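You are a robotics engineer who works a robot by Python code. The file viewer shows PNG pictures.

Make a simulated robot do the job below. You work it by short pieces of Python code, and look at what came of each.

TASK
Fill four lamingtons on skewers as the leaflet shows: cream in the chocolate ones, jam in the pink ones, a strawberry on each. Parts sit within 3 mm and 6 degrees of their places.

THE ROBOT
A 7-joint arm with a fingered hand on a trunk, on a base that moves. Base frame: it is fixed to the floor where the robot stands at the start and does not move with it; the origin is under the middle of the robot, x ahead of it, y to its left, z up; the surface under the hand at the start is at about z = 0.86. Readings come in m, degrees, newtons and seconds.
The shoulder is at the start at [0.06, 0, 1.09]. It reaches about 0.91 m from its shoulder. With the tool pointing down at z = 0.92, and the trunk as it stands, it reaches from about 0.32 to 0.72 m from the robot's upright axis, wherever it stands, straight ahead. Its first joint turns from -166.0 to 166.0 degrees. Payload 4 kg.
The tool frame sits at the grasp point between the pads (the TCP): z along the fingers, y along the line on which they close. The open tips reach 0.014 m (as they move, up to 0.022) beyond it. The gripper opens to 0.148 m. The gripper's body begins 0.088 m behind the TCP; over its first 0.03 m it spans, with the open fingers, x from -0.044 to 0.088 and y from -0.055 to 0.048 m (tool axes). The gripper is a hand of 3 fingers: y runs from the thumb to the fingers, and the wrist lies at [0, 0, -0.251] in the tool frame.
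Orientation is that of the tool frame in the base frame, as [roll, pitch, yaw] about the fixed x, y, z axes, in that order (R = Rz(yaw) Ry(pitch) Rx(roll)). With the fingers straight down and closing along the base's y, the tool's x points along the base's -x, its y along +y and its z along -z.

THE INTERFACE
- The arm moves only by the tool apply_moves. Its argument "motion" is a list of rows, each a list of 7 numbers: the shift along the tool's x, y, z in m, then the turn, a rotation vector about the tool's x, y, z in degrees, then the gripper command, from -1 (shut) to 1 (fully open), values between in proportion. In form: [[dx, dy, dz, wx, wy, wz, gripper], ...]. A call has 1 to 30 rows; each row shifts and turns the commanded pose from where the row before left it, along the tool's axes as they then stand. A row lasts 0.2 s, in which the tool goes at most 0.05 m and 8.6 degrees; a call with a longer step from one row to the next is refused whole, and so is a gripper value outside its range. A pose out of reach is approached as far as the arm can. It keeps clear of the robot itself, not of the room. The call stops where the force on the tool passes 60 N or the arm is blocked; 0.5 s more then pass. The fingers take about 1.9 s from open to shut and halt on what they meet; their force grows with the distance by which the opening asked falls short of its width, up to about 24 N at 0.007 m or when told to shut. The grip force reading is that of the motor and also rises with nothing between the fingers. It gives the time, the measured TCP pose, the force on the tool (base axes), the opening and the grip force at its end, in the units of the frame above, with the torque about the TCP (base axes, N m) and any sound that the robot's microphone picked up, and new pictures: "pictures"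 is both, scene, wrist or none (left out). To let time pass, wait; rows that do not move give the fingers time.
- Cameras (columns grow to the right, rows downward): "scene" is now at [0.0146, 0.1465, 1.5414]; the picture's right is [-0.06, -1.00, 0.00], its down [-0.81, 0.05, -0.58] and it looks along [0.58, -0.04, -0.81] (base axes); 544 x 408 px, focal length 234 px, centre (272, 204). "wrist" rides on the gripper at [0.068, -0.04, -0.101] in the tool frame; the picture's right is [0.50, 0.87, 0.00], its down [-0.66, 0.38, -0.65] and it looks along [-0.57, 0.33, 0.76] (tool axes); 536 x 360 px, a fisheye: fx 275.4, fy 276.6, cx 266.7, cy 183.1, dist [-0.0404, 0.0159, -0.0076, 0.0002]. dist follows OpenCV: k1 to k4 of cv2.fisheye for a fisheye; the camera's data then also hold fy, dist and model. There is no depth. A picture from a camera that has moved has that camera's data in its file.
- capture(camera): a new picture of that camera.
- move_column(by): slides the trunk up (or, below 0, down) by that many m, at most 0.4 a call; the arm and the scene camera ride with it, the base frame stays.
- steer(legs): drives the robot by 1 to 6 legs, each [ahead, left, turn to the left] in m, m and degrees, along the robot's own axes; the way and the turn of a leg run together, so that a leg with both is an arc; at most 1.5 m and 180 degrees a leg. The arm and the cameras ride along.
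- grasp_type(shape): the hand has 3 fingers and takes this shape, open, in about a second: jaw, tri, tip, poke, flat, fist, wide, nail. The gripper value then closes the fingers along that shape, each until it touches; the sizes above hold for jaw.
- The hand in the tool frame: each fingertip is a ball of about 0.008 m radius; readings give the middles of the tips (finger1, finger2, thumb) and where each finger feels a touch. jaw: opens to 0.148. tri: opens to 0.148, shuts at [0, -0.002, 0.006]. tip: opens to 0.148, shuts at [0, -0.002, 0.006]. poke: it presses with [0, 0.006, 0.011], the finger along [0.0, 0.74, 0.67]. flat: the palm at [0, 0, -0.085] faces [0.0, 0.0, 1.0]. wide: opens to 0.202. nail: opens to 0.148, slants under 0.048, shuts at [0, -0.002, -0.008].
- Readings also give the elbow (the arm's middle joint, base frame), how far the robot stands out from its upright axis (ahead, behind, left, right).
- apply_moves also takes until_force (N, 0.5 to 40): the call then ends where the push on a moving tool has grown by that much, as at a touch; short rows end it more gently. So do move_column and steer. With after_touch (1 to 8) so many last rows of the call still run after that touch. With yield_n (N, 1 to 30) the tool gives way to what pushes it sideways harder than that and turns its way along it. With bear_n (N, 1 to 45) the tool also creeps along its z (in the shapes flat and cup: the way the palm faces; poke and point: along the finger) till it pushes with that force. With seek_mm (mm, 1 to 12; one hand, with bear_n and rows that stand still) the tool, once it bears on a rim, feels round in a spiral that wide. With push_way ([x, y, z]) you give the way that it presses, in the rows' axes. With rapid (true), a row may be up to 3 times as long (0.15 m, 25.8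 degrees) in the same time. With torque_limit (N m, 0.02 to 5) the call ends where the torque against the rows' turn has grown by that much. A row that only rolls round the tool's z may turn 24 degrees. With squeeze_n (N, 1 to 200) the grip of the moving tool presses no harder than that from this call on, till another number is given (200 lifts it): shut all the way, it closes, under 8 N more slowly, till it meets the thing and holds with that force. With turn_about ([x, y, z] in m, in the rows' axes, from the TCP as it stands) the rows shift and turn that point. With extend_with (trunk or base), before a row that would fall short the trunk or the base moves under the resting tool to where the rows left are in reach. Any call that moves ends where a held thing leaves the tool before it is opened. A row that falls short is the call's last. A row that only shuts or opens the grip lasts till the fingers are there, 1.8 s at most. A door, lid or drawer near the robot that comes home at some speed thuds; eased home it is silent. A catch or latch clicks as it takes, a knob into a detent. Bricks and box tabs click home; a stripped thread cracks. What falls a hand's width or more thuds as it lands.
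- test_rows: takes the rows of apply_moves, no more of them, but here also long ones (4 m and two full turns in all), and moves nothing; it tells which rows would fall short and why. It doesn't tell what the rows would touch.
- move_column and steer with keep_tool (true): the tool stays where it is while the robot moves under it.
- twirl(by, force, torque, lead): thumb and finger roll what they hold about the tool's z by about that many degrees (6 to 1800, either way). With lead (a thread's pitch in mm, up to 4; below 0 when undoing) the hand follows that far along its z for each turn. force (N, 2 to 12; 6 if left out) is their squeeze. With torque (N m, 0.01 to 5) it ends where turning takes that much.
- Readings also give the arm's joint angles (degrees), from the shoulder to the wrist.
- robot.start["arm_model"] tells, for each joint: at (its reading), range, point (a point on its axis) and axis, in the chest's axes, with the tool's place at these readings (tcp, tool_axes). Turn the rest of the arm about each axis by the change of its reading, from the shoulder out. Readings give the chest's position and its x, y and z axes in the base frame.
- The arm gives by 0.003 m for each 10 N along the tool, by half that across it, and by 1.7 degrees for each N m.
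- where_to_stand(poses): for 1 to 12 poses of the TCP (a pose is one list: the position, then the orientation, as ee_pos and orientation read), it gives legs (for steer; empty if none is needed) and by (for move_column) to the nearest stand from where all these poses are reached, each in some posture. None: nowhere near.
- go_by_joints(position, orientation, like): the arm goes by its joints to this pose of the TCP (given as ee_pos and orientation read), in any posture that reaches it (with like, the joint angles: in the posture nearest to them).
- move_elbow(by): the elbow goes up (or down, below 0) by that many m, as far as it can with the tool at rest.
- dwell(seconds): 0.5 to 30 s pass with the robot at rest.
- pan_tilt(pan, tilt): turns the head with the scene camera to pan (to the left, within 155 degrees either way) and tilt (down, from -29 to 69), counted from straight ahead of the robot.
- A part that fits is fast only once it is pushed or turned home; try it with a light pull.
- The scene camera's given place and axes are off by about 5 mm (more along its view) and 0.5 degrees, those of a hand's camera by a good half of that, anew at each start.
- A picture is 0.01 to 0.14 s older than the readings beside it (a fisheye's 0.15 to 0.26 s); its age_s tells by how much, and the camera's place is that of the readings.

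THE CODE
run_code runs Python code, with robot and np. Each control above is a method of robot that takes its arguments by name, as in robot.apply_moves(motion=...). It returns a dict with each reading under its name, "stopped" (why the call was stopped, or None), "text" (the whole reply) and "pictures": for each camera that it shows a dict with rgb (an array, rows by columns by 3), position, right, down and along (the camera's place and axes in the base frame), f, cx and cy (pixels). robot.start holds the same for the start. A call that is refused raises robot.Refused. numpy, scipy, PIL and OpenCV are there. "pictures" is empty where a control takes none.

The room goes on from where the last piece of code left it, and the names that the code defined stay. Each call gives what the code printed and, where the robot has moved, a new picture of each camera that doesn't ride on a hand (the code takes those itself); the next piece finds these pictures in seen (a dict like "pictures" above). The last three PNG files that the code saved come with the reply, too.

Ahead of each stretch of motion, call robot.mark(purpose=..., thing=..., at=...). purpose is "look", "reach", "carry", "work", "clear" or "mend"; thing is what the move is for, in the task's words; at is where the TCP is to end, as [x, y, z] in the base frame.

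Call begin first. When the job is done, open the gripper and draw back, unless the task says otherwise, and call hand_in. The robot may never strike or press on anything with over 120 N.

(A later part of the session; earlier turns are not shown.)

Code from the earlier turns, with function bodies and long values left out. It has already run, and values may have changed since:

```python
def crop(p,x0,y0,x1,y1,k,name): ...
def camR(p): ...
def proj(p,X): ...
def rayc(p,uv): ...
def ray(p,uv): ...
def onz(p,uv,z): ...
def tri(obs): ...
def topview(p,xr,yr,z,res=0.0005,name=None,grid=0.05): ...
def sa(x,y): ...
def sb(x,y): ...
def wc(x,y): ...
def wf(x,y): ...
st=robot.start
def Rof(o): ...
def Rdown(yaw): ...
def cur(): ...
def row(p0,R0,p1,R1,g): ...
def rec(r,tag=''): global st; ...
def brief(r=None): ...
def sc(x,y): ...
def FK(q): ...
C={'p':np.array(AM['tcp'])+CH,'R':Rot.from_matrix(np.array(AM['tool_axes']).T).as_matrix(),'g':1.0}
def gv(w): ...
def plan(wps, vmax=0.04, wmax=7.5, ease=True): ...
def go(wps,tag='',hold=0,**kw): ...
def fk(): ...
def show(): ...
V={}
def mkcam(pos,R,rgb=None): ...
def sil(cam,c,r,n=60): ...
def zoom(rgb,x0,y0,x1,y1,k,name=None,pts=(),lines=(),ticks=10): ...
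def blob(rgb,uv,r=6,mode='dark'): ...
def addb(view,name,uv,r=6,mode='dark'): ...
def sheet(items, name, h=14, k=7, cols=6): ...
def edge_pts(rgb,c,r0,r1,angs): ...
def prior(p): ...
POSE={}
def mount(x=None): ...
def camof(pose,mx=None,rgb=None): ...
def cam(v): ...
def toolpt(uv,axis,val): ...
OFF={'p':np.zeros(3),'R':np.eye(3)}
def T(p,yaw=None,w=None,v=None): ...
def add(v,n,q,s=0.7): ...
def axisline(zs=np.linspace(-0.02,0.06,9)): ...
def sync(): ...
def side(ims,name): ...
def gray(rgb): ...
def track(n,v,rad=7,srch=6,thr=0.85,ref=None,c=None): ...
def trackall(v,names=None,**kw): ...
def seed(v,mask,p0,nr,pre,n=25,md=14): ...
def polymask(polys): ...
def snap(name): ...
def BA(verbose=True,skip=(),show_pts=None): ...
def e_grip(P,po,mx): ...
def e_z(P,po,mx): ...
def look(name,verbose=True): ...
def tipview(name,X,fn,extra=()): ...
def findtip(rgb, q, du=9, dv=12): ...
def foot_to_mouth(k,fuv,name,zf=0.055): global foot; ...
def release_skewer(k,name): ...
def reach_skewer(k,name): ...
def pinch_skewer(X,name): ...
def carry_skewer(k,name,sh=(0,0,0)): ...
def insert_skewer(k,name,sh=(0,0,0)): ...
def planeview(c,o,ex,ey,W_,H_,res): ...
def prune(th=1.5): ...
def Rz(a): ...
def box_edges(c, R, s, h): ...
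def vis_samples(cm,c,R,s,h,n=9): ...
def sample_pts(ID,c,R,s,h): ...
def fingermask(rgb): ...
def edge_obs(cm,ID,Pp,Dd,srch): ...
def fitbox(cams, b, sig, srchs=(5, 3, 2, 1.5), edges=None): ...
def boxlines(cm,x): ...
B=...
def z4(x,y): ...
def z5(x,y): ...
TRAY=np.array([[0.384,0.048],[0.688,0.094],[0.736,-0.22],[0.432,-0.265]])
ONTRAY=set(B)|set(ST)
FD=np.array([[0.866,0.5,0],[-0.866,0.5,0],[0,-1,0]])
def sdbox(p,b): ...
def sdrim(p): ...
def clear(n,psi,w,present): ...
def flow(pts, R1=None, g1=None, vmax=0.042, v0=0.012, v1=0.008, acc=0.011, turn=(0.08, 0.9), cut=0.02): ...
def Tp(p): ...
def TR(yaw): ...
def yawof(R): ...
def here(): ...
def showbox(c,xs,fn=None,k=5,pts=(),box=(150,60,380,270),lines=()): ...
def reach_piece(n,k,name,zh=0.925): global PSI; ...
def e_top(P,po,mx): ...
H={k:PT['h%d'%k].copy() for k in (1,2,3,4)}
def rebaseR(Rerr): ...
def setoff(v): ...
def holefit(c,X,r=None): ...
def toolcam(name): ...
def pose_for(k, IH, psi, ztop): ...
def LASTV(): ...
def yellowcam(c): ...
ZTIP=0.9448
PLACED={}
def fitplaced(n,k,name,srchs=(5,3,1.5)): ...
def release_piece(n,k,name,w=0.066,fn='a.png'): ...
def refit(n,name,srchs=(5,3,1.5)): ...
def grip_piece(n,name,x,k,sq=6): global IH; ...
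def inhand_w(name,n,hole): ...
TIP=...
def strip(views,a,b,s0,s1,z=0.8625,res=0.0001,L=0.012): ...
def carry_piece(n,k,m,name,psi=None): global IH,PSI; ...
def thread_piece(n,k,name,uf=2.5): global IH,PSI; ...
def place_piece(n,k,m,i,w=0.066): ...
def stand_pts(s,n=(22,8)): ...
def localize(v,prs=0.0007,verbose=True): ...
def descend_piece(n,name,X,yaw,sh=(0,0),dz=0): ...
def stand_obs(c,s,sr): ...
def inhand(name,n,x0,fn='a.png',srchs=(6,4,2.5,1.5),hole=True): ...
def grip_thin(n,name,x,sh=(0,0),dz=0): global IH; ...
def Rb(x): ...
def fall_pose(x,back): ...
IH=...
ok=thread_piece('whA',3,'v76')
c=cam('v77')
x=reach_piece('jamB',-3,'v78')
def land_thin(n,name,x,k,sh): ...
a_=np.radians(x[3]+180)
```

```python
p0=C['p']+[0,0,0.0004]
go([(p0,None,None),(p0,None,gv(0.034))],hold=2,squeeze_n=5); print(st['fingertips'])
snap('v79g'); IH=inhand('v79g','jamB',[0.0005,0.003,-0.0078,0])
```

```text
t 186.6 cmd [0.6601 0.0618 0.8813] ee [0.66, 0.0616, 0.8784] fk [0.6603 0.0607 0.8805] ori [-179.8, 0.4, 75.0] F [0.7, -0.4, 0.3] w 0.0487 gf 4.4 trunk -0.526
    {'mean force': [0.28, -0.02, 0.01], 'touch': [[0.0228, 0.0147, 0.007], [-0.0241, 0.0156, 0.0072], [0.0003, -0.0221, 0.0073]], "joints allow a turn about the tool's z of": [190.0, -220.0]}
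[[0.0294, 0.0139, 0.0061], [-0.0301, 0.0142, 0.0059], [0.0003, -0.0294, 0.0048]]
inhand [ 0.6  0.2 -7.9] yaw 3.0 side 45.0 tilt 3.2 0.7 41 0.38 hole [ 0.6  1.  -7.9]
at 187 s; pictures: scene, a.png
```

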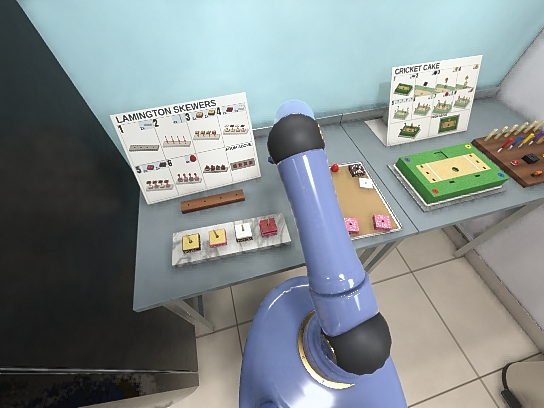

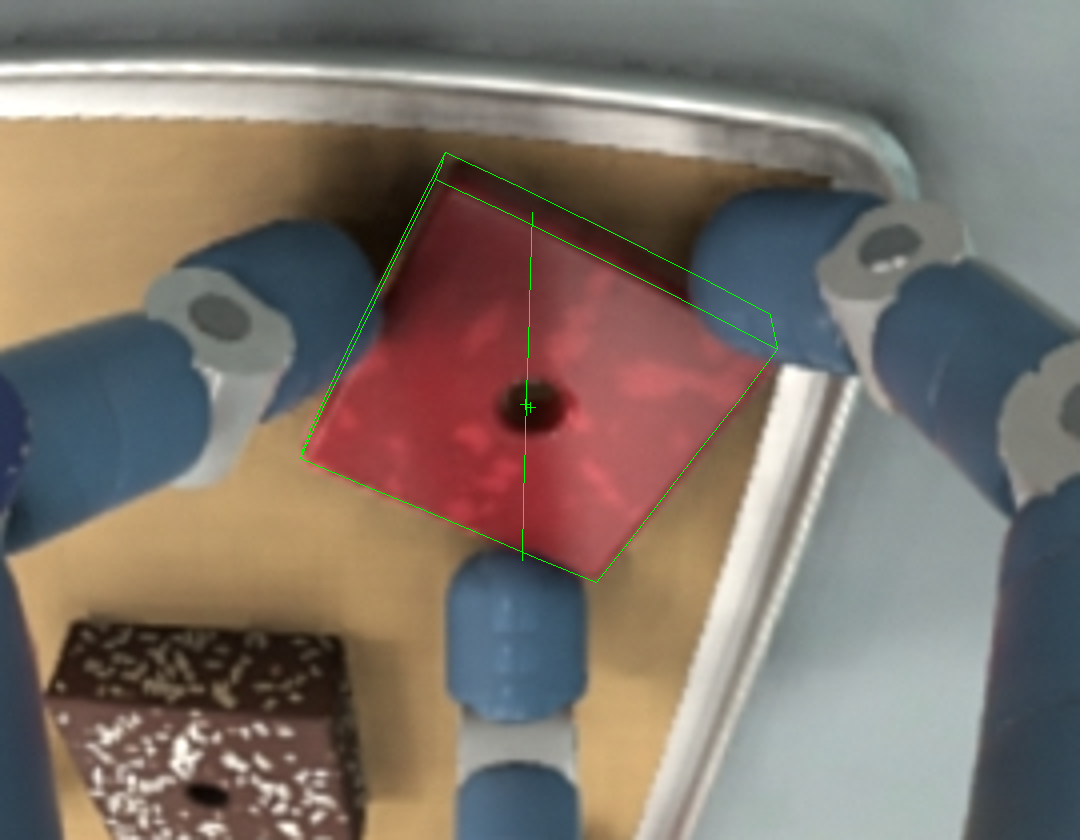

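```python
sheet([(v,'t%d'%j,proj(cam(v),[*H[j][:2],ZTIP])) for v,j in [('v66',2),('v71',2),('v75',2),('v77',2),('v71',1),('v76',2)]],'b.png',h=10,k=10)
print(onz(cam('v71'),(77.3,62.0),ZTIP)-H[2],onz(cam('v77'),(159.7,195.3),ZTIP)-H[2],onz(cam('v75'),(161.3,207.3),ZTIP)-H[2])
TIP[2]=np.array([H[2][0]-0.0003,H[2][1]+0.0022,ZTIP])
IH[:4]=[0.0005,0.001,-0.008,2.2]; OFF['p']=np.array([-0.0008,-0.0008,-0.0012])
carry_piece('jamB',2,-1,'v80')
```

```text
[0.     0.0029 0.0646] [0.0004 0.0023 0.0646] [-0.0005  0.002   0.0646]
t 190.1 cmd [0.4099 0.3295 0.967 ] ee [0.4101, 0.3288, 0.9678] fk [0.4113 0.3285 0.9679] ori [-179.7, 0.0, 97.5] F [0.0, -0.2, -1.3] w 0.049 gf 5.2 trunk -0.526
    {'touch': [[0.0224, 0.0154, 0.0068], [-0.024, 0.0151, 0.0072], [-0.0003, -0.023, 0.0067]], "joints allow a turn about the tool's z of": [190.0, -260.0]}
v80 pose [0.4108 0.3295 0.967 ] d [ 0.07  0.58 -1.06] n 13 28 med 0.09
off [ 0.9  0.  -0. ] [-0.13  0.27 -0.15]
inhand [ 0.7  1.5 -8.1] yaw 2.0 side 45.4 tilt 1.8 2.7 45 0.29 hole [ 1.6  1.8 -8.1]
piece over [0.4124 0.329  0.9588] err to tip mm [2.2 0.7] yaw err -0.3
at 190 s; pictures: scene, b.png, a.png
```

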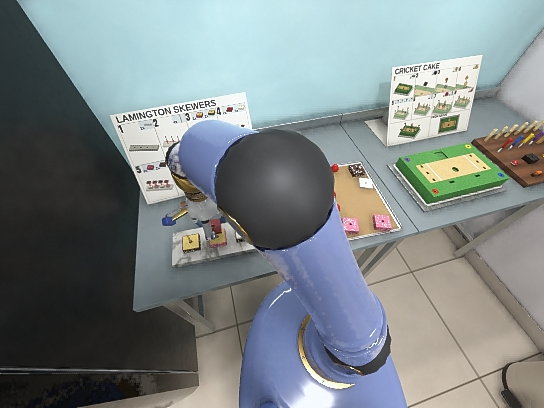

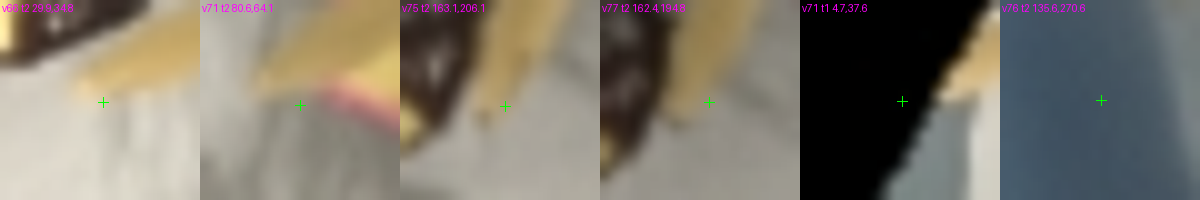

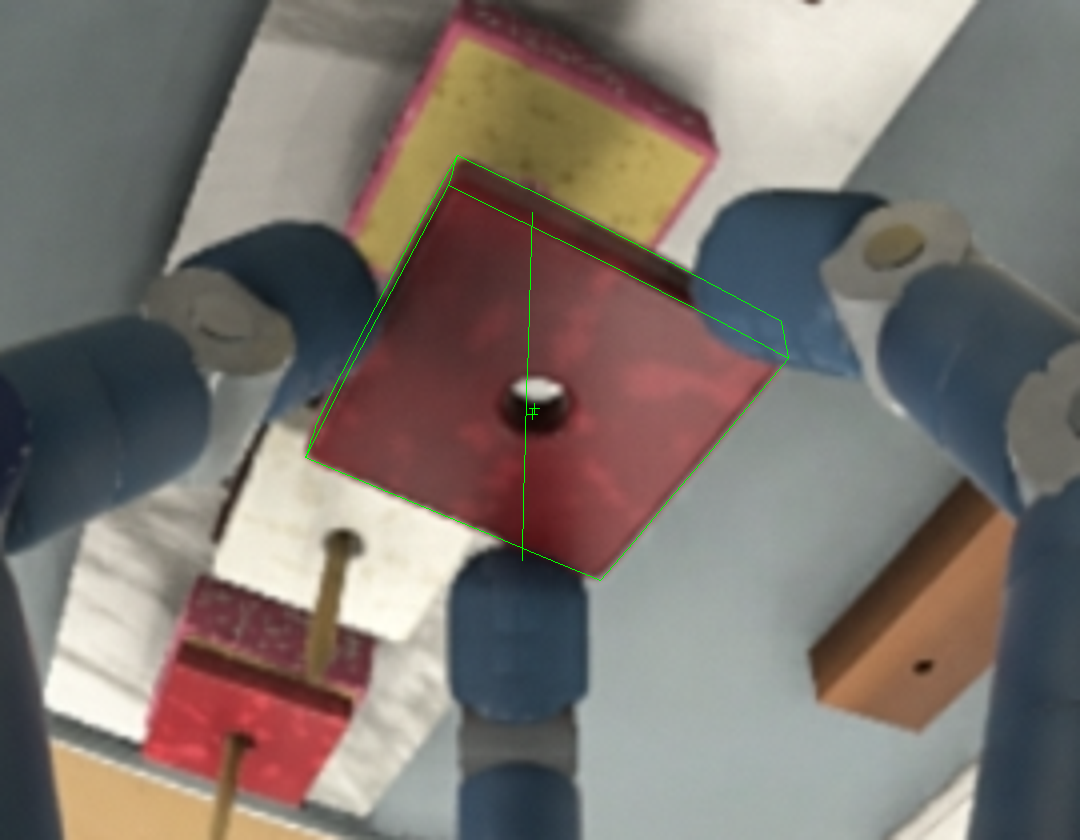

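```python
IH[:3]=onz(toolcam('v80'),(263.3,160.8),-0.008); print(IH[:4]); TIP[2]=np.array([H[2][0],H[2][1]+0.0027,ZTIP])
ok=thread_piece('jamB',2,'v81'); print(ok)
c=cam('v81'); zoom(c['rgb'],130,60,400,290,4,'c.png',pts=[proj(c,[*H[2][:2],ZTIP]),proj(c,[*H[2][:2],0.9073])],ticks=10)
if ok: release_piece('jamB',2,'v82',0.062)
```

```text
[ 0.0001  0.0013 -0.008   2.0196]
t 193.3 cmd [0.4083 0.326  0.9093] ee [0.4081, 0.3253, 0.9164] fk [0.409  0.3257 0.9173] ori [-179.7, 0.0, 97.5] F [-0.3, -0.1, 0.1] w 0.0492 gf 5.1 trunk -0.526
    {'stopped': "stopped in row 13: the force on the tool changed by as much as was asked; the commanded pose now lies on the row's line, as far along as the tool got", 'touch': [[0.0226, 0.0151, 0.0073], [-0.0229, 0.0147, 0.0071], [0.0002, -0.0216, 0.0074]], "joints allow a turn about the tool's z of": [190.0, -260.0], 'stopped in row 13': "the force on the tool changed by as much as was asked; the commanded pose now lies on the row's line, as far along as the tool got"}
v81 pose [0.4083 0.3262 0.9168] d [-0.08  0.36 -0.39] n 14 30 med 0.08
off [-0.   0.2  0.3] [-0.11  0.29 -0.15]
inhand [ 1.   1.5 -7.9] yaw 1.5 side 46.0 tilt -0.1 2.2 33 0.19 hole [ 1.   1.5 -7.9]
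piece top at [0.4099 0.3255 0.9089] want z 0.9073 err mm [-0.6 -0.7] yaw err -0.8
False
at 193 s; pictures: scene, b.png, c.png
```

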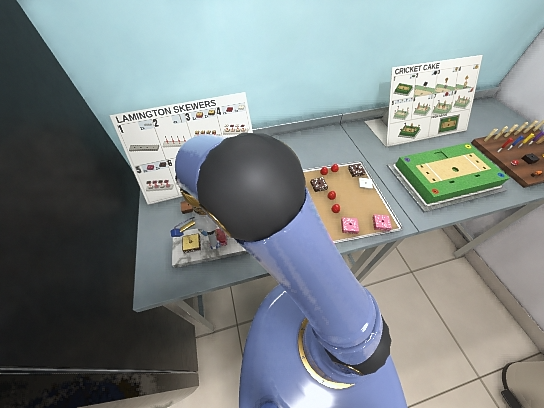

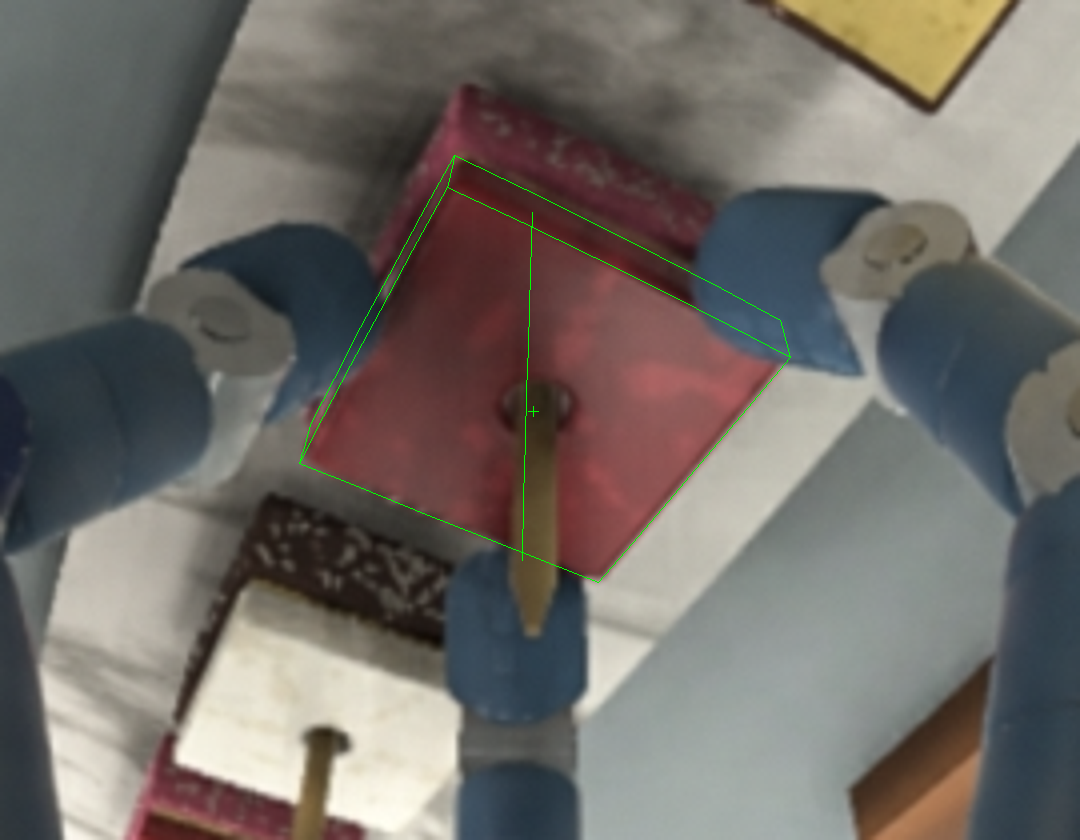

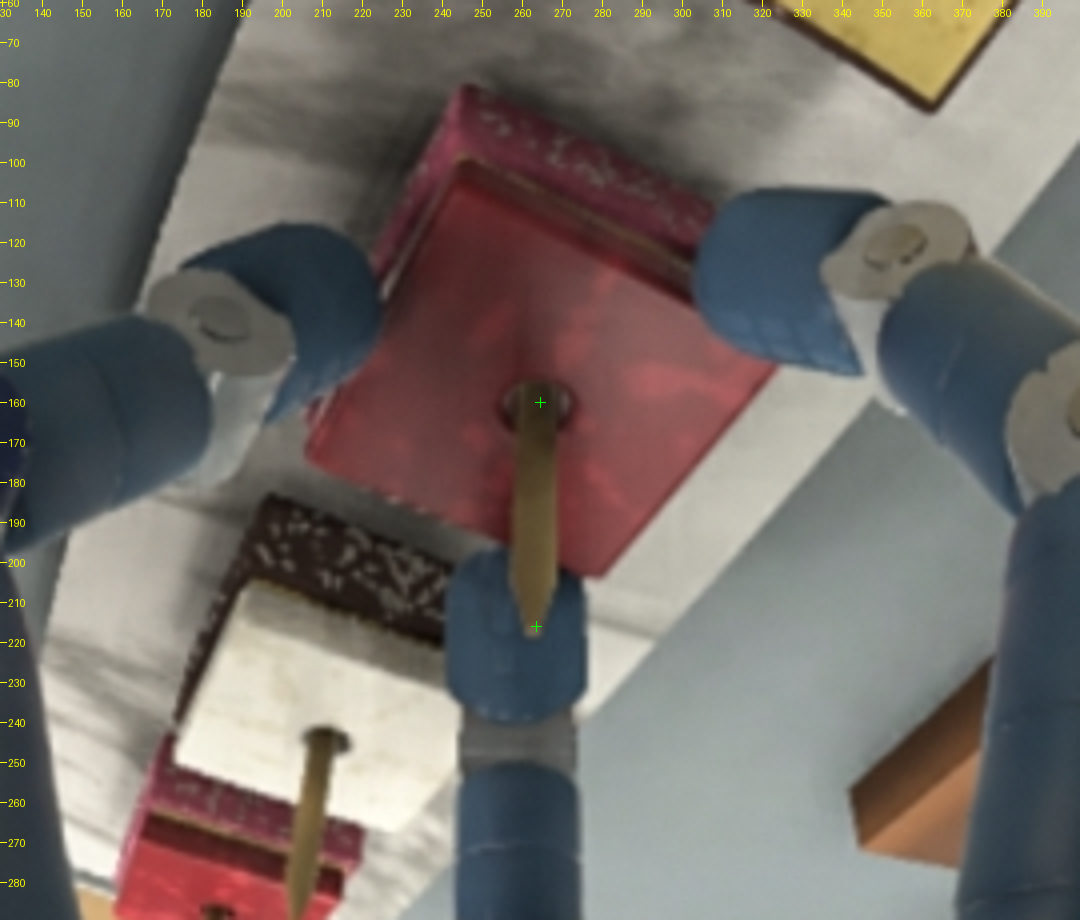

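```python
print(st['text'])
r=robot.capture(camera='wrist')
from PIL import Image
Image.fromarray(r['pictures']['wrist']['rgb']).resize((1072,720),Image.LANCZOS).save('now.png')
```

```text
clock: 193.3
ee_pos: [0.4081, 0.3253, 0.9164]
orientation: [-179.7, 0.0, 97.5]
ft_force: [-0.3, -0.1, 0.1]
ft_torque: [0.0, -0.01, 0.01]
grip_width: 0.0492
gripper_force: 5.1
shape: jaw
fingertips: [[0.029, 0.0149, 0.0062], [-0.03, 0.0155, 0.0043], [-0.0001, -0.0281, 0.0048]]
touch: [[0.0226, 0.0151, 0.0073], [-0.0229, 0.0147, 0.0071], [0.0002, -0.0216, 0.0074]]
joint angles: [-63.9, 26.4, -23.9, 113.0, 15.2, 43.9, 23.7]
elbow: [0.2025, 0.1915, 1.3749]
joints allow a turn about the tool's z of: [190.0, -260.0]
trunk travel left (down, up): [-0.526, 0.064]
robot x, y, heading: [0.0514, 0.0343, 0.1]
stands out: [0.417, 0.327, 0.38, 0.294]
chest position: [0.0503, 0.0359, 1.0906]
chest axes: [[1.0, 0.0, 0.0], [0.0, 1.0, -0.0001], [0.0, 0.0001, 1.0]]
head pan, tilt: [-3.4, 54.4]
stopped in row 13: the force on the tool changed by as much as was asked; the commanded pose now lies on the row's line, as far along as the tool got
at 193 s; pictures: now.png
```

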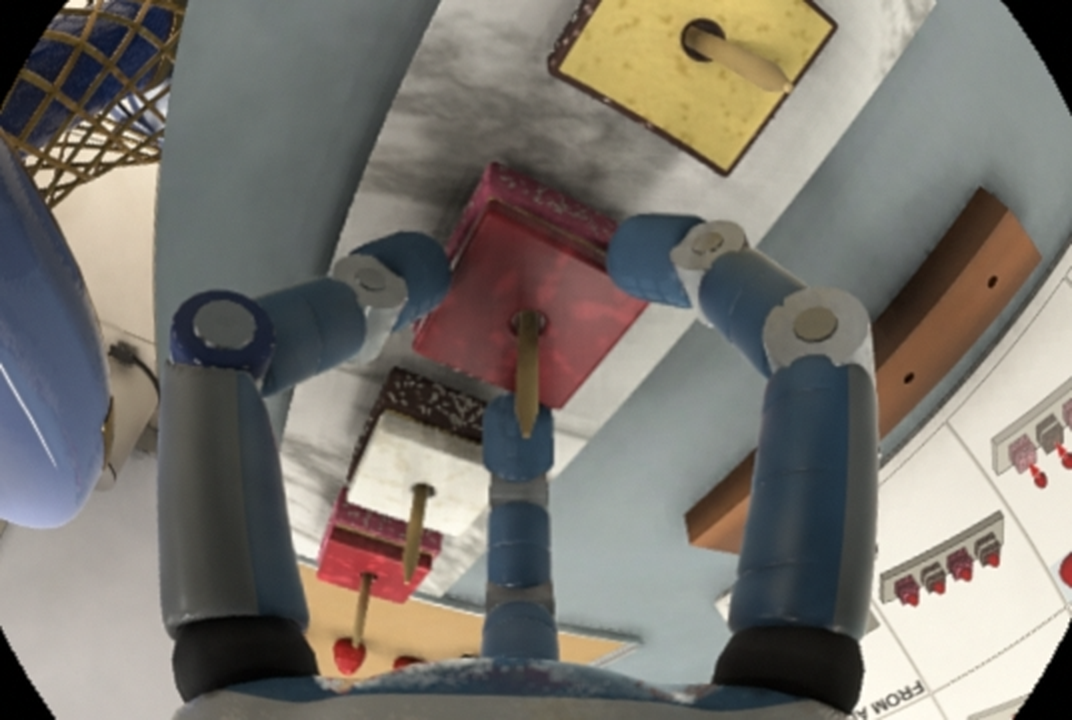

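```python
release_piece('jamB',2,'v82',0.062)
print(st['text'])
Image.fromarray(V['v82']['rgb']).resize((1072,720),Image.LANCZOS).save('now.png')
```

```text
t 195.7 cmd [0.4083 0.326  0.9717] ee [0.4079, 0.3262, 0.9726] fk [0.4093 0.3265 0.9733] ori [-179.8, -0.1, 97.5] F [0.5, -0.2, -0.2] w 0.0625 gf 0.0 trunk -0.526
    {"joints allow a turn about the tool's z of": [190.0, -260.0]}
v82 pose [0.4086 0.327  0.9693] d [ 0.43  0.33 -3.34] n 13 34 med 0.05
off [ 0.3  1.  -2.4] [ 0.04  0.15 -0.11]
PLACED jamB 2 err mm [ 0.7 -1.4] z 0.9068 yaw err -1.7 side 45.6 33 0.23
clock: 195.7
ee_pos: [0.4079, 0.3262, 0.9726]
orientation: [-179.8, -0.1, 97.5]
ft_force: [0.5, -0.2, -0.2]
ft_torque: [0.0, -0.02, 0.01]
grip_width: 0.0625
gripper_force: 0.0
shape: jaw
fingertips: [[0.033, 0.0189, 0.0062], [-0.0336, 0.0183, 0.007], [0.0001, -0.0392, 0.0061]]
joint angles: [-65.5, 20.5, -25.5, 109.9, 11.2, 52.1, 27.1]
elbow: [0.1857, 0.1645, 1.3964]
joints allow a turn about the tool's z of: [190.0, -260.0]
trunk travel left (down, up): [-0.526, 0.064]
robot x, y, heading: [0.0514, 0.0343, 0.1]
stands out: [0.416, 0.327, 0.381, 0.294]
chest position: [0.0503, 0.0359, 1.0906]
chest axes: [[1.0, 0.0, 0.0], [0.0, 1.0, -0.0001], [0.0, 0.0001, 1.0]]
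head pan, tilt: [-3.4, 54.4]
at 196 s; pictures: scene, a.png, now.png
```

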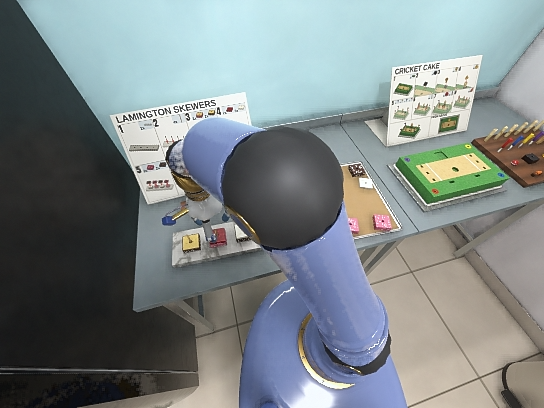

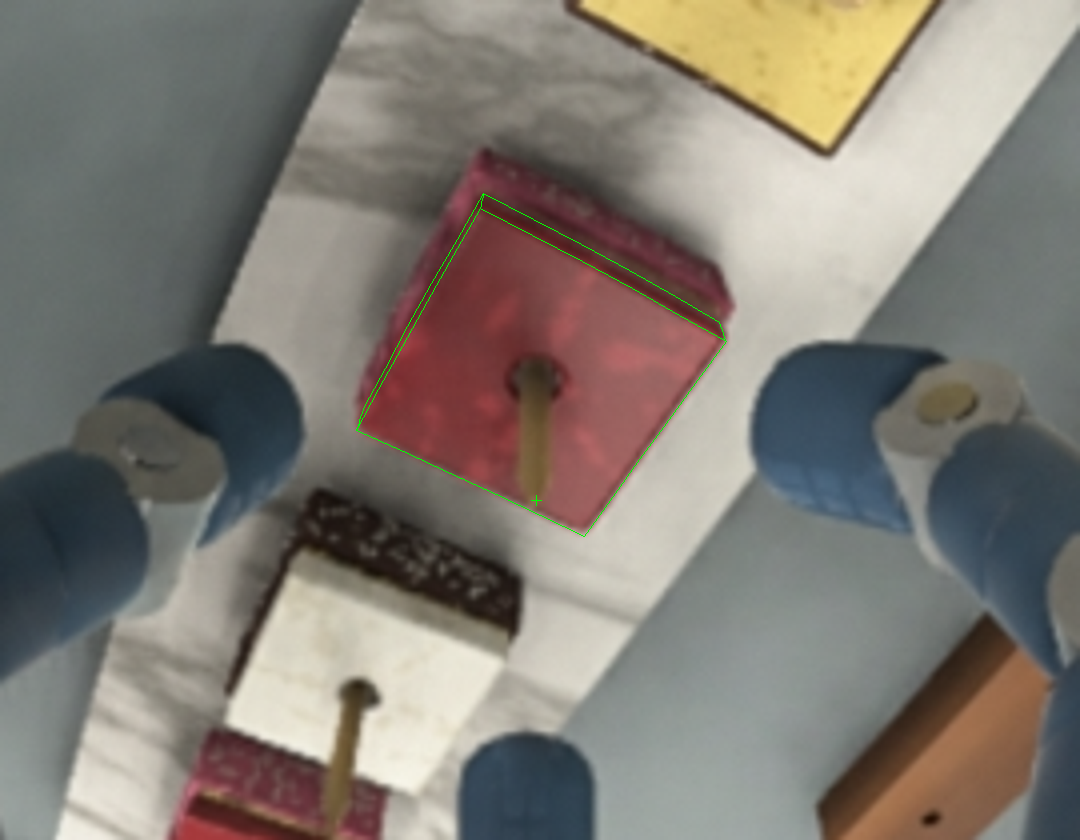

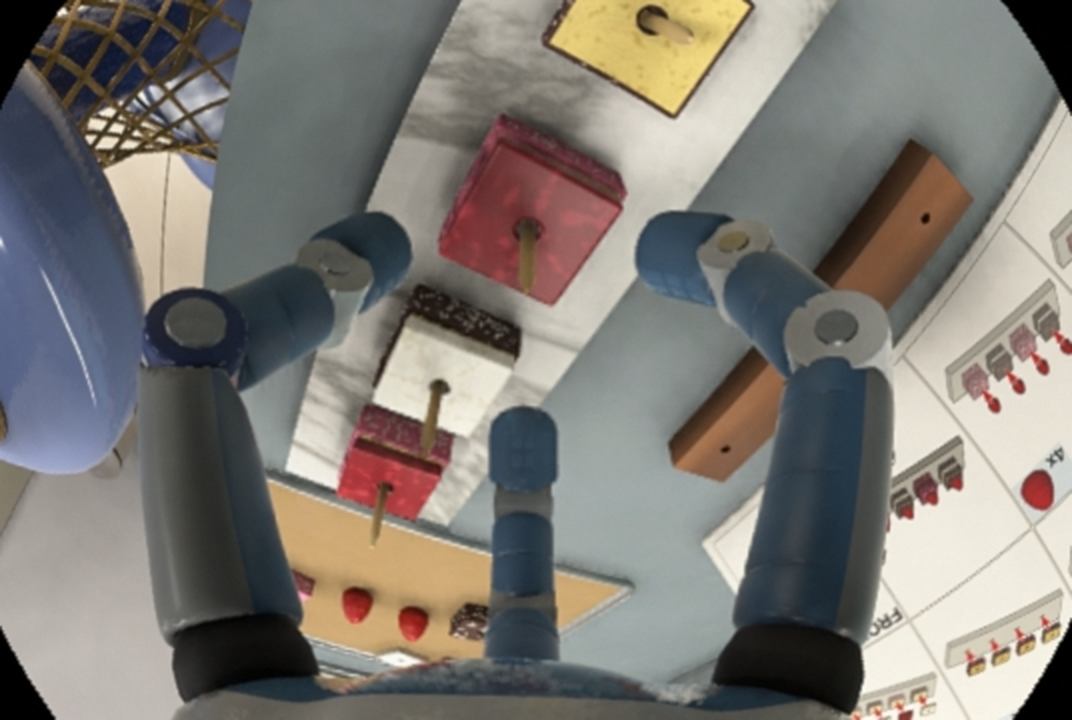

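```python
c=cam('v82')
ims=[]
for k in (1,2,3,4):
    q=proj(c,[*H[k][:2],ZTIP]); x0,y0=int(q[0])-20,int(q[1])-20; x0=max(x0,0); y0=max(y0,0)
    zoom(c['rgb'],x0,y0,x0+40,y0+40,12,'t%d.png'%k,pts=[q]); print(k,q,x0,y0)
    ims.append(Image.open('t%d.png'%k).copy())
W=Image.new('RGB',(960,960))
for i,m in enumerate(ims): W.paste(m,((i%2)*480,(i//2)*480))
W.save('a.png')
print(B['whB'],TIP, ONTRAY)
print(clear('whB',-73,0.062,ONTRAY))
```

```text
1 [345.8421  18.4818] 325 0
2 [263.5159 144.5216] 243 124
3 [212.6595 227.2191] 192 207
4 [185.719  273.0694] 165 253
[  0.627   -0.2069   0.8712 -12.7363   0.046    0.008    0.       0.    ] {1: array([0.3969, 0.4059, 0.9448]), 2: array([0.4105, 0.3288, 0.9448]), 3: array([0.4242, 0.2465, 0.9448]), 4: array([0.4383, 0.1685, 0.9448])} {'ptB', 'whB', 'ptA', 'st4', 'ctA', 'st3', 'ctB', 'st1', 'st2'}
((np.float64(0.014281725424365782), 'ctB'), array([67., -3., 23.]))
at 196 s; pictures: t3.png, t4.png, a.png
```

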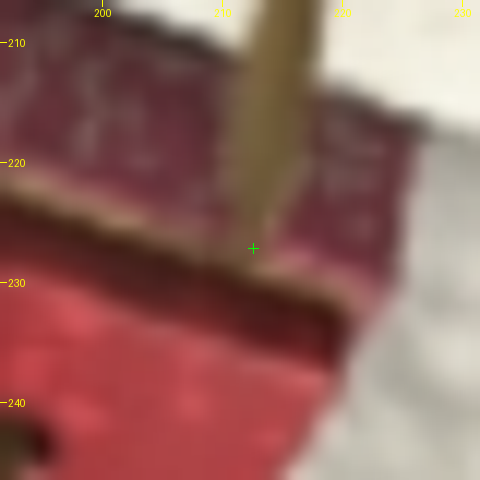

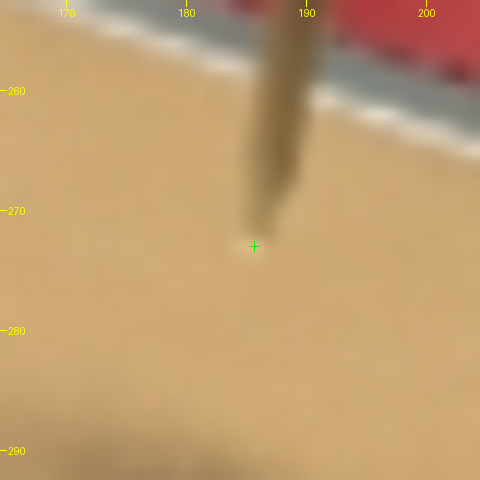

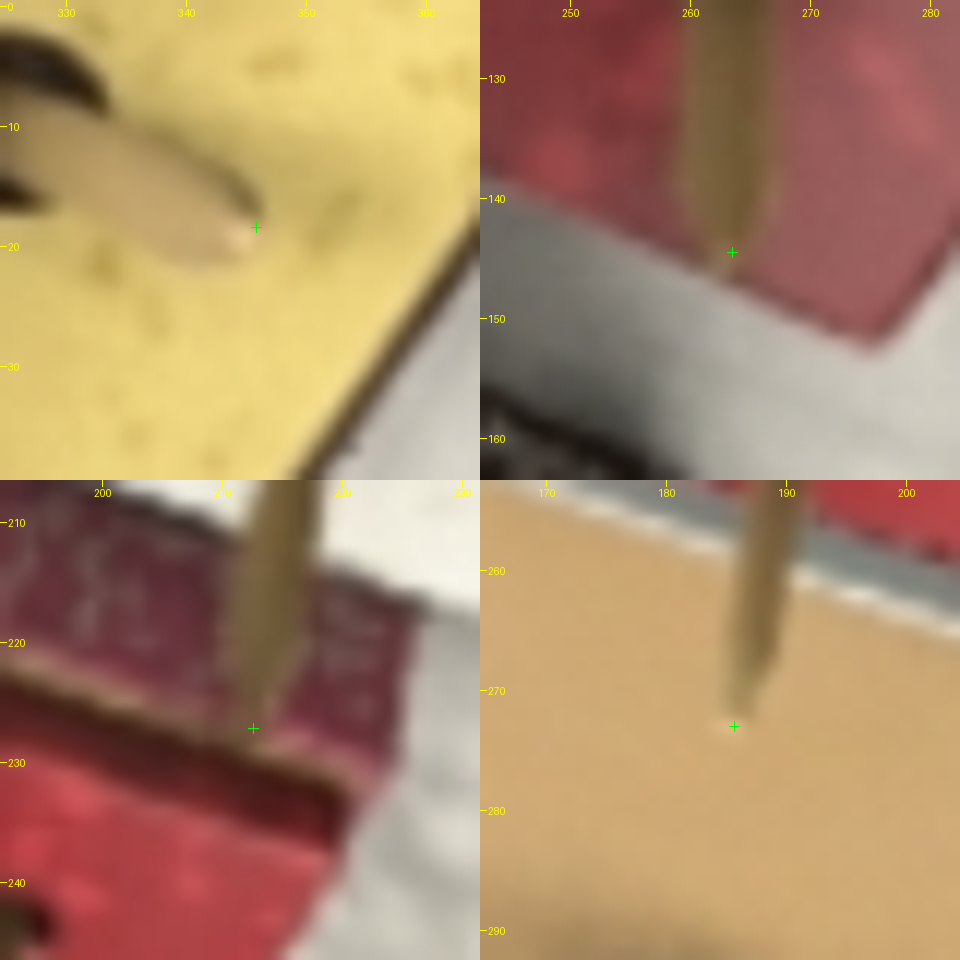

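```python
TIP[1]=onz(c,(344.8,19),ZTIP); TIP[2]=onz(c,(263,146.3),ZTIP)
print({k:np.round((TIP[k]-H[k])[:2]*1e3,1) for k in H})
WOPEN=0.062
x=reach_piece('whB',-2,'v83')
Image.fromarray(V['v83']['rgb']).resize((1072,720),Image.LANCZOS).save('now.png')
```

```text
{1: array([-0.2, -0.5]), 2: array([ 0.5, -1.1]), 3: array([ 0.2, -0.7]), 4: array([ 0.6, -0.2])}
t 199.7 cmd [ 0.6268 -0.2079  0.9274] ee [0.6264, -0.2078, 0.926] fk [ 0.6275 -0.2085  0.927 ] ori [179.9, 0.1, 107.3] F [-0.5, 0.1, 0.3] w 0.0625 gf 0.0 trunk -0.526
    {"joints allow a turn about the tool's z of": [250.0, -150.0]}
v83 pose [ 0.6264 -0.2082  0.9266] d [0. 0. 0.] n 0 0 med None
off [-0.3 -0.3 -0.8] [ 0.03 -0.23 -0.  ]
whB fit [  0.6273  -0.2068   0.8712 -11.7821   0.0461   0.0002] 53 0.1 hole [ 0.6273 -0.2071  0.8712] shift mm [0.3 0.1]
at 200 s; pictures: scene, a.png, now.png
```

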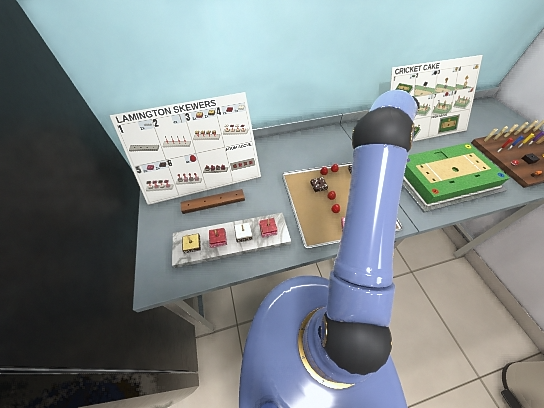

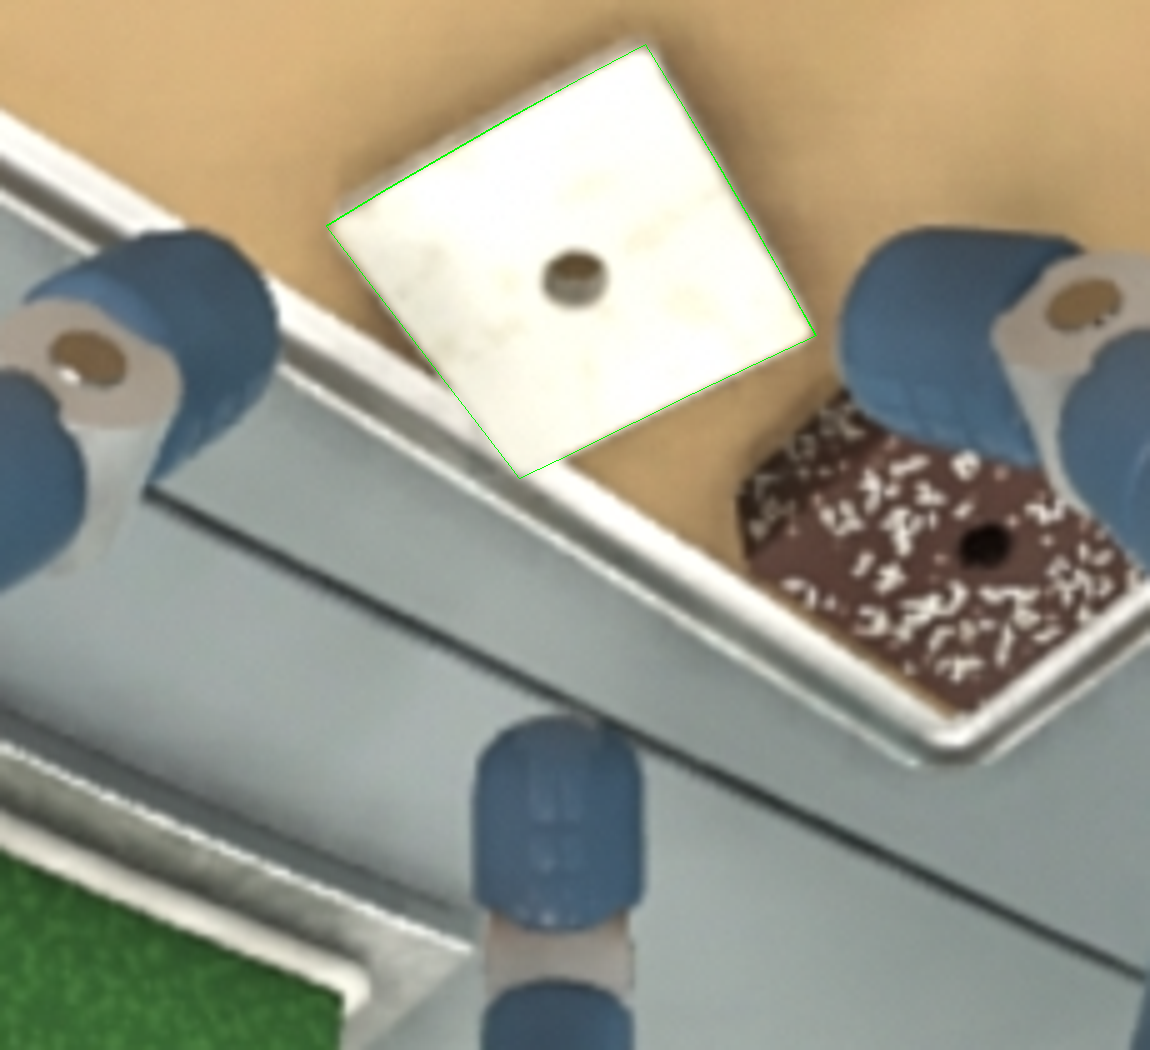

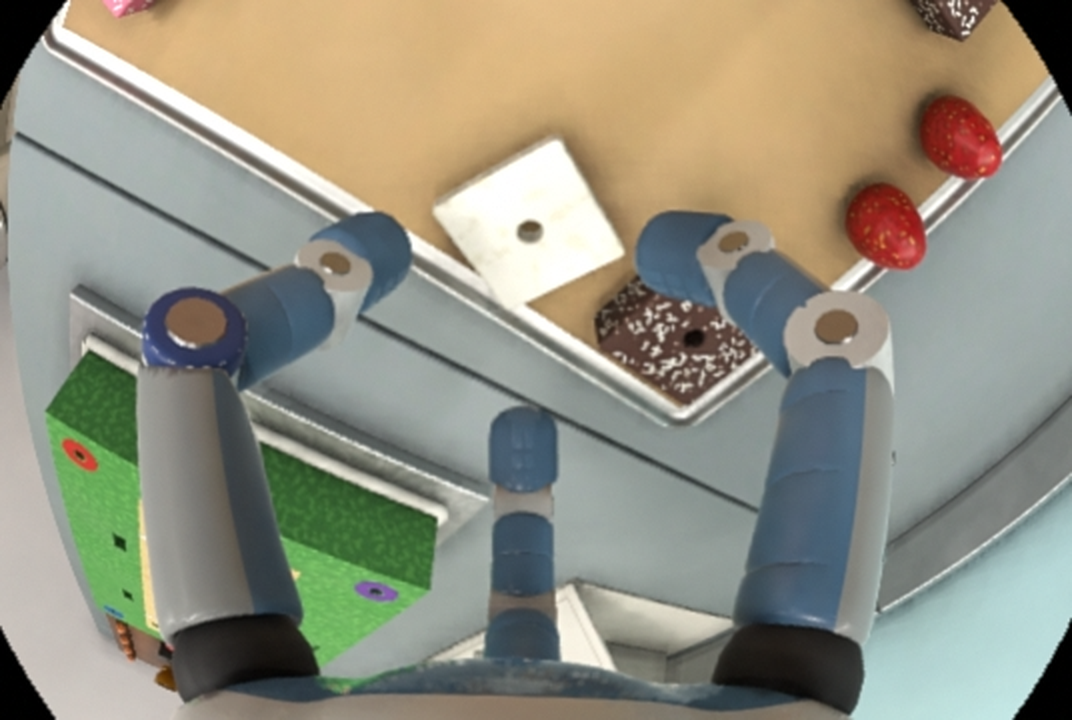

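```python
print(FD)
c=cam('v83'); psi=x[3]-60
sh=0.0035*np.array([np.cos(np.radians(x[3]+90)),np.sin(np.radians(x[3]+90))])
L=[]
for f in FD:
    u=(Rdown(psi)@f)[:2]; p=x[:2]+sh+u*(0.031+0.008)
    print(np.round(p,4), round(sdrim(p)*1e3,1), round(sdbox(p,x)*1e3,1))
    a=np.linspace(0,2*np.pi,30); L.append(proj(c,np.c_[p[0]+0.008*np.cos(a),p[1]+0.008*np.sin(a),np.full(30,0.8665)]))
zoom(c['rgb'],170,30,400,230,5,'a.png',lines=L)
```

```text
[[ 0.866  0.5    0.   ]
 [-0.866  0.5    0.   ]
 [ 0.    -1.     0.   ]]
[ 0.636  -0.1652] 68.9 19.5
[ 0.6571 -0.2293] 2.3 10.7
[ 0.591  -0.2155] 25.6 10.7
at 200 s; pictures: a.png
```

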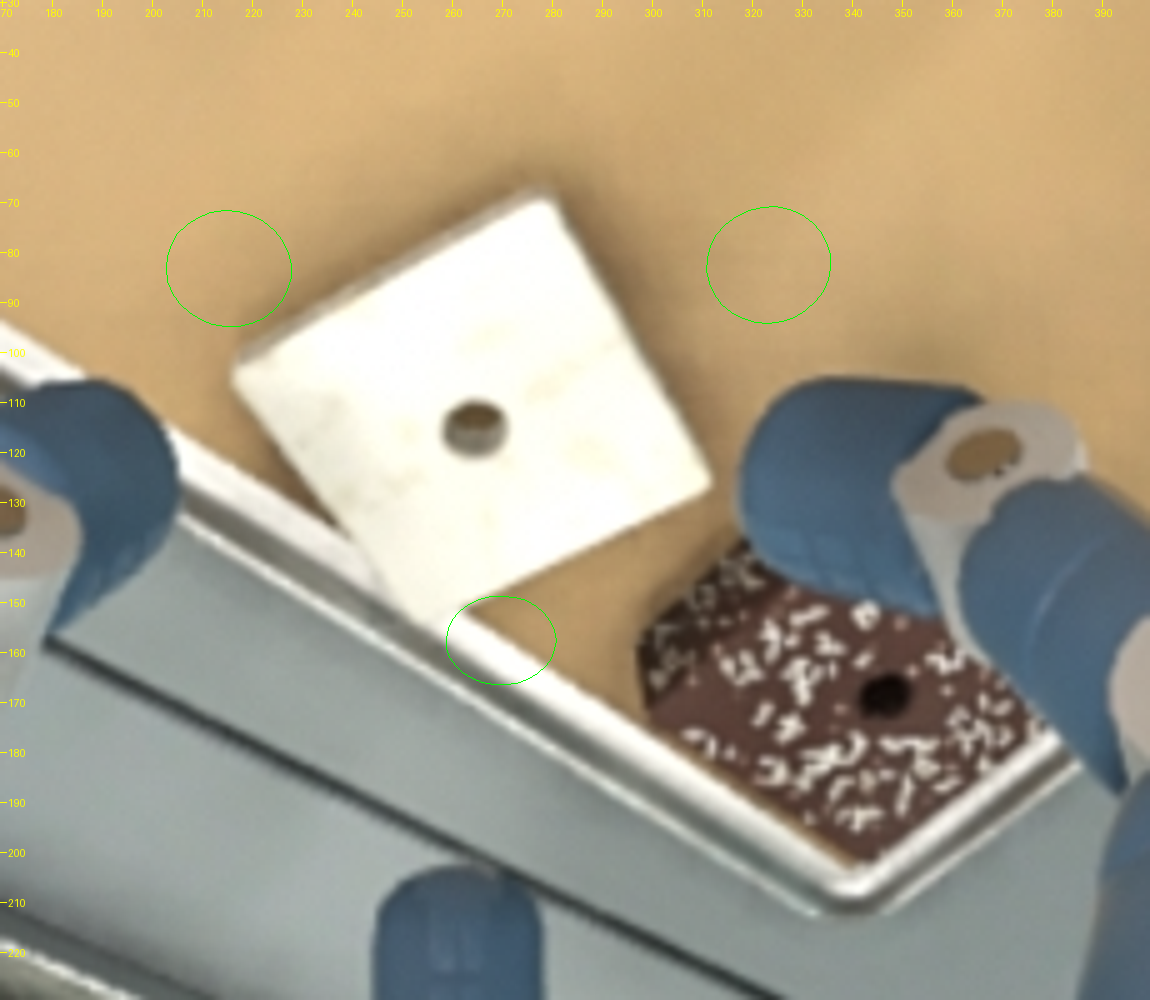

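```python
print(TRAY)
P0=np.array([0.56,-0.2478,0.865])
for i in range(4):
    a,b=TRAY[i],TRAY[(i+1)%4]; print(i,a,b,np.degrees(np.arctan2(*(b-a)[::-1])))
out=[]
for v in V:
    try: cc=cam(v)
    except Exception as e: continue
    if cc['rgb'].shape[1]!=536: continue
    q=proj(cc,P0); d=np.linalg.norm(P0-cc['position'])
    if 60<q[0]<480 and 10<q[1]<330 and d<0.3: out.append((v,np.round(cc['position'],3),np.round(q),round(d,3)))
for o in out: print(o)
```

```text
[[ 0.384  0.048]
 [ 0.688  0.094]
 [ 0.736 -0.22 ]
 [ 0.432 -0.265]]
0 [0.384 0.048] [0.688 0.094] 8.604481593092657
1 [0.688 0.094] [ 0.736 -0.22 ] -81.30869246411514
2 [ 0.736 -0.22 ] [ 0.432 -0.265] -171.57986166273983
3 [ 0.432 -0.265] [0.384 0.048] 98.71864928531188
('v46', array([ 0.461, -0.11 ,  1.027]), array([155., 184.]), np.float64(0.235))
('v47', array([ 0.46 , -0.109,  0.982]), array([140., 226.]), np.float64(0.208))
('v47g', array([ 0.459, -0.109,  0.982]), array([140., 226.]), np.float64(0.208))
('v56', array([ 0.577, -0.07 ,  1.028]), array([ 75., 132.]), np.float64(0.241))
('v67', array([ 0.631, -0.188,  1.027]), array([304., 124.]), np.float64(0.187))
('v68', array([ 0.632, -0.186,  0.984]), array([315., 165.]), np.float64(0.152))
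('v68g', array([ 0.633, -0.187,  0.983]), array([314., 167.]), np.float64(0.152))
('v69', array([ 0.633, -0.186,  0.996]), array([312., 154.]), np.float64(0.162))
('v83', array([ 0.568, -0.152,  1.028]), array([151.,  86.]), np.float64(0.19))
at 200 s; pictures: none, as the robot has not moved
```

```python
import cv2
t=(TRAY[2]-TRAY[3]); t/=np.linalg.norm(t); nn=np.array([-t[1],t[0]])
import matplotlib; matplotlib.use('Agg')
```

```text
Traceback (most recent call last):
  File "code99", line 3, in <module>
    import matplotlib; matplotlib.use('Agg')
    ^^^^^^^^^^^^^^^^^
ModuleNotFoundError: No module named 'matplotlib'
at 200 s; pictures: none, as the robot has not moved
```

```python
import cv2
from PIL import ImageDraw
t=(TRAY[2]-TRAY[3]); t/=np.linalg.norm(t); nn=np.array([-t[1],t[0]])
P0=TRAY[3]+t*0.135
rows=[]
for v in ['v46','v47','v56','v67','v68','v83']:
    cc=cam(v); s=np.linspace(-0.02,0.02,120); d=np.linspace(-0.015,0.015,900)
    S,D=np.meshgrid(s,d,indexing='ij'); P=np.c_[(P0[0]+S*t[0]+D*nn[0]).ravel(),(P0[1]+S*t[1]+D*nn[1]).ravel(),np.full(S.size,0.8632)]
    q=proj(cc,P).reshape(120,900,2).astype(np.float32); im=cv2.remap(cc['rgb'],q[...,0],q[...,1],cv2.INTER_CUBIC)
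    I=Image.fromarray(im); dr=ImageDraw.Draw(I); dd=(cc['position'][:2]-P0)@nn; hh=cc['position'][2]-0.8632
    dr.text((5,5),'%s slope %.2f'%(v,dd/hh),fill=(255,0,0))
    for m in range(-14,15,2): dr.line([(450+m*30,108),(450+m*30,120)],fill=(255,0,0)); dr.text((452+m*30,98),str(m),fill=(255,0,0))
    rows.append(np.array(I))
Image.fromarray(np.vstack(rows)).save('a.png')
```

```text
at 200 s; pictures: a.png
```

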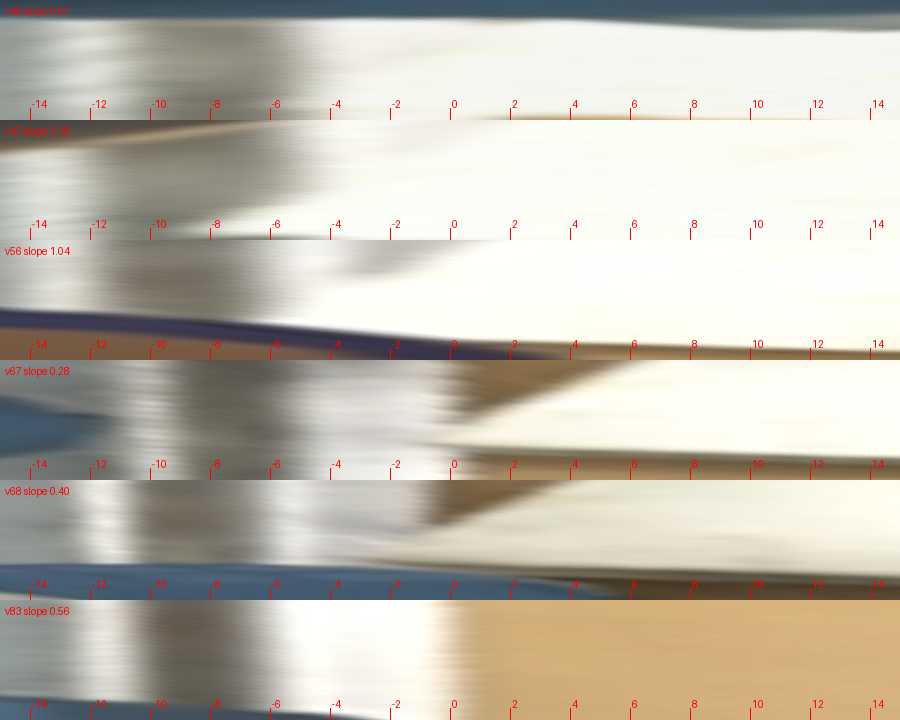

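```python
sh=0.0045*np.array([np.cos(np.radians(x[3]+90)),np.sin(np.radians(x[3]+90))])
ok=land_thin('whB','v84',x,-2,sh); print(ok, st['text'], fk()[0])
```

```text
t 200.9 cmd [ 0.6286 -0.2021  0.8873] ee [0.6296, -0.2026, 0.8868] fk [ 0.6295 -0.2026  0.8877] ori [179.8, 0.0, 108.1] F [1.4, -0.3, 1.1] w 0.0625 gf 0.1 trunk -0.526
    {"joints allow a turn about the tool's z of": [250.0, -160.0]}
v84 pose [ 0.6294 -0.2023  0.8875] d [0. 0. 0.] n 0 0 med None
off [ 0.8 -0.2  0.1] [ 0.09 -0.14 -0.18]
err mm [ -0.9  -1.5 -16.3]
t 203.3 cmd [ 0.6279 -0.2032  0.8763] ee [0.6282, -0.202, 0.879] fk [ 0.6294 -0.2039  0.8796] ori [179.7, 0.1, 108.1] F [0.0, -0.1, 1.1] w 0.0624 gf 0.1 trunk -0.526
    {'stopped': "stopped in row 9: the force on the tool changed by as much as was asked; the commanded pose now lies on the row's line, as far along as the tool got", 'touch': [[0.0342, 0.0183, 0.0149], [-0.0338, 0.0191, 0.0156], None], "joints allow a turn about the tool's z of": [250.0, -160.0], 'stopped in row 9': "the force on the tool changed by as much as was asked; the commanded pose now lies on the row's line, as far along as the tool got"}
v84b pose [ 0.6287 -0.2031  0.8791] d [0. 0. 0.] n 0 0 med None
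off [0.8 0.1 0.1] [ 0.04 -0.24 -0.15]
in tool [-3.9 -2.8  7.9]
True clock: 203.3
ee_pos: [0.6282, -0.202, 0.879]
orientation: [179.7, 0.1, 108.1]
ft_force: [0.0, -0.1, 1.1]
ft_torque: [0.03, -0.02, -0.01]
grip_width: 0.0624
gripper_force: 0.1
shape: jaw
fingertips: [[0.0333, 0.019, 0.0063], [-0.0336, 0.0183, 0.007], [0.0001, -0.0392, 0.0061]]
touch: [[0.0342, 0.0183, 0.0149], [-0.0338, 0.0191, 0.0156], -]
joint angles: [8.4, 53.3, -28.5, 73.7, 26.6, 59.3, -58.7]
elbow: [0.3917, -0.0232, 1.2682]
joints allow a turn about the tool's z of: [250.0, -160.0]
trunk travel left (down, up): [-0.526, 0.064]
robot x, y, heading: [0.0514, 0.0343, 0.1]
stands out: [0.641, 0.327, 0.328, 0.295]
chest position: [0.0504, 0.0358, 1.0908]
chest axes: [[1.0, 0.0, -0.0001], [0.0, 1.0, 0.0], [0.0001, 0.0, 1.0]]
head pan, tilt: [-3.4, 54.4]
stopped in row 9: the force on the tool changed by as much as was asked; the commanded pose now lies on the row's line, as far along as the tool got [ 0.6294 -0.2039  0.8796]
at 203 s; pictures: scene, c.png
```

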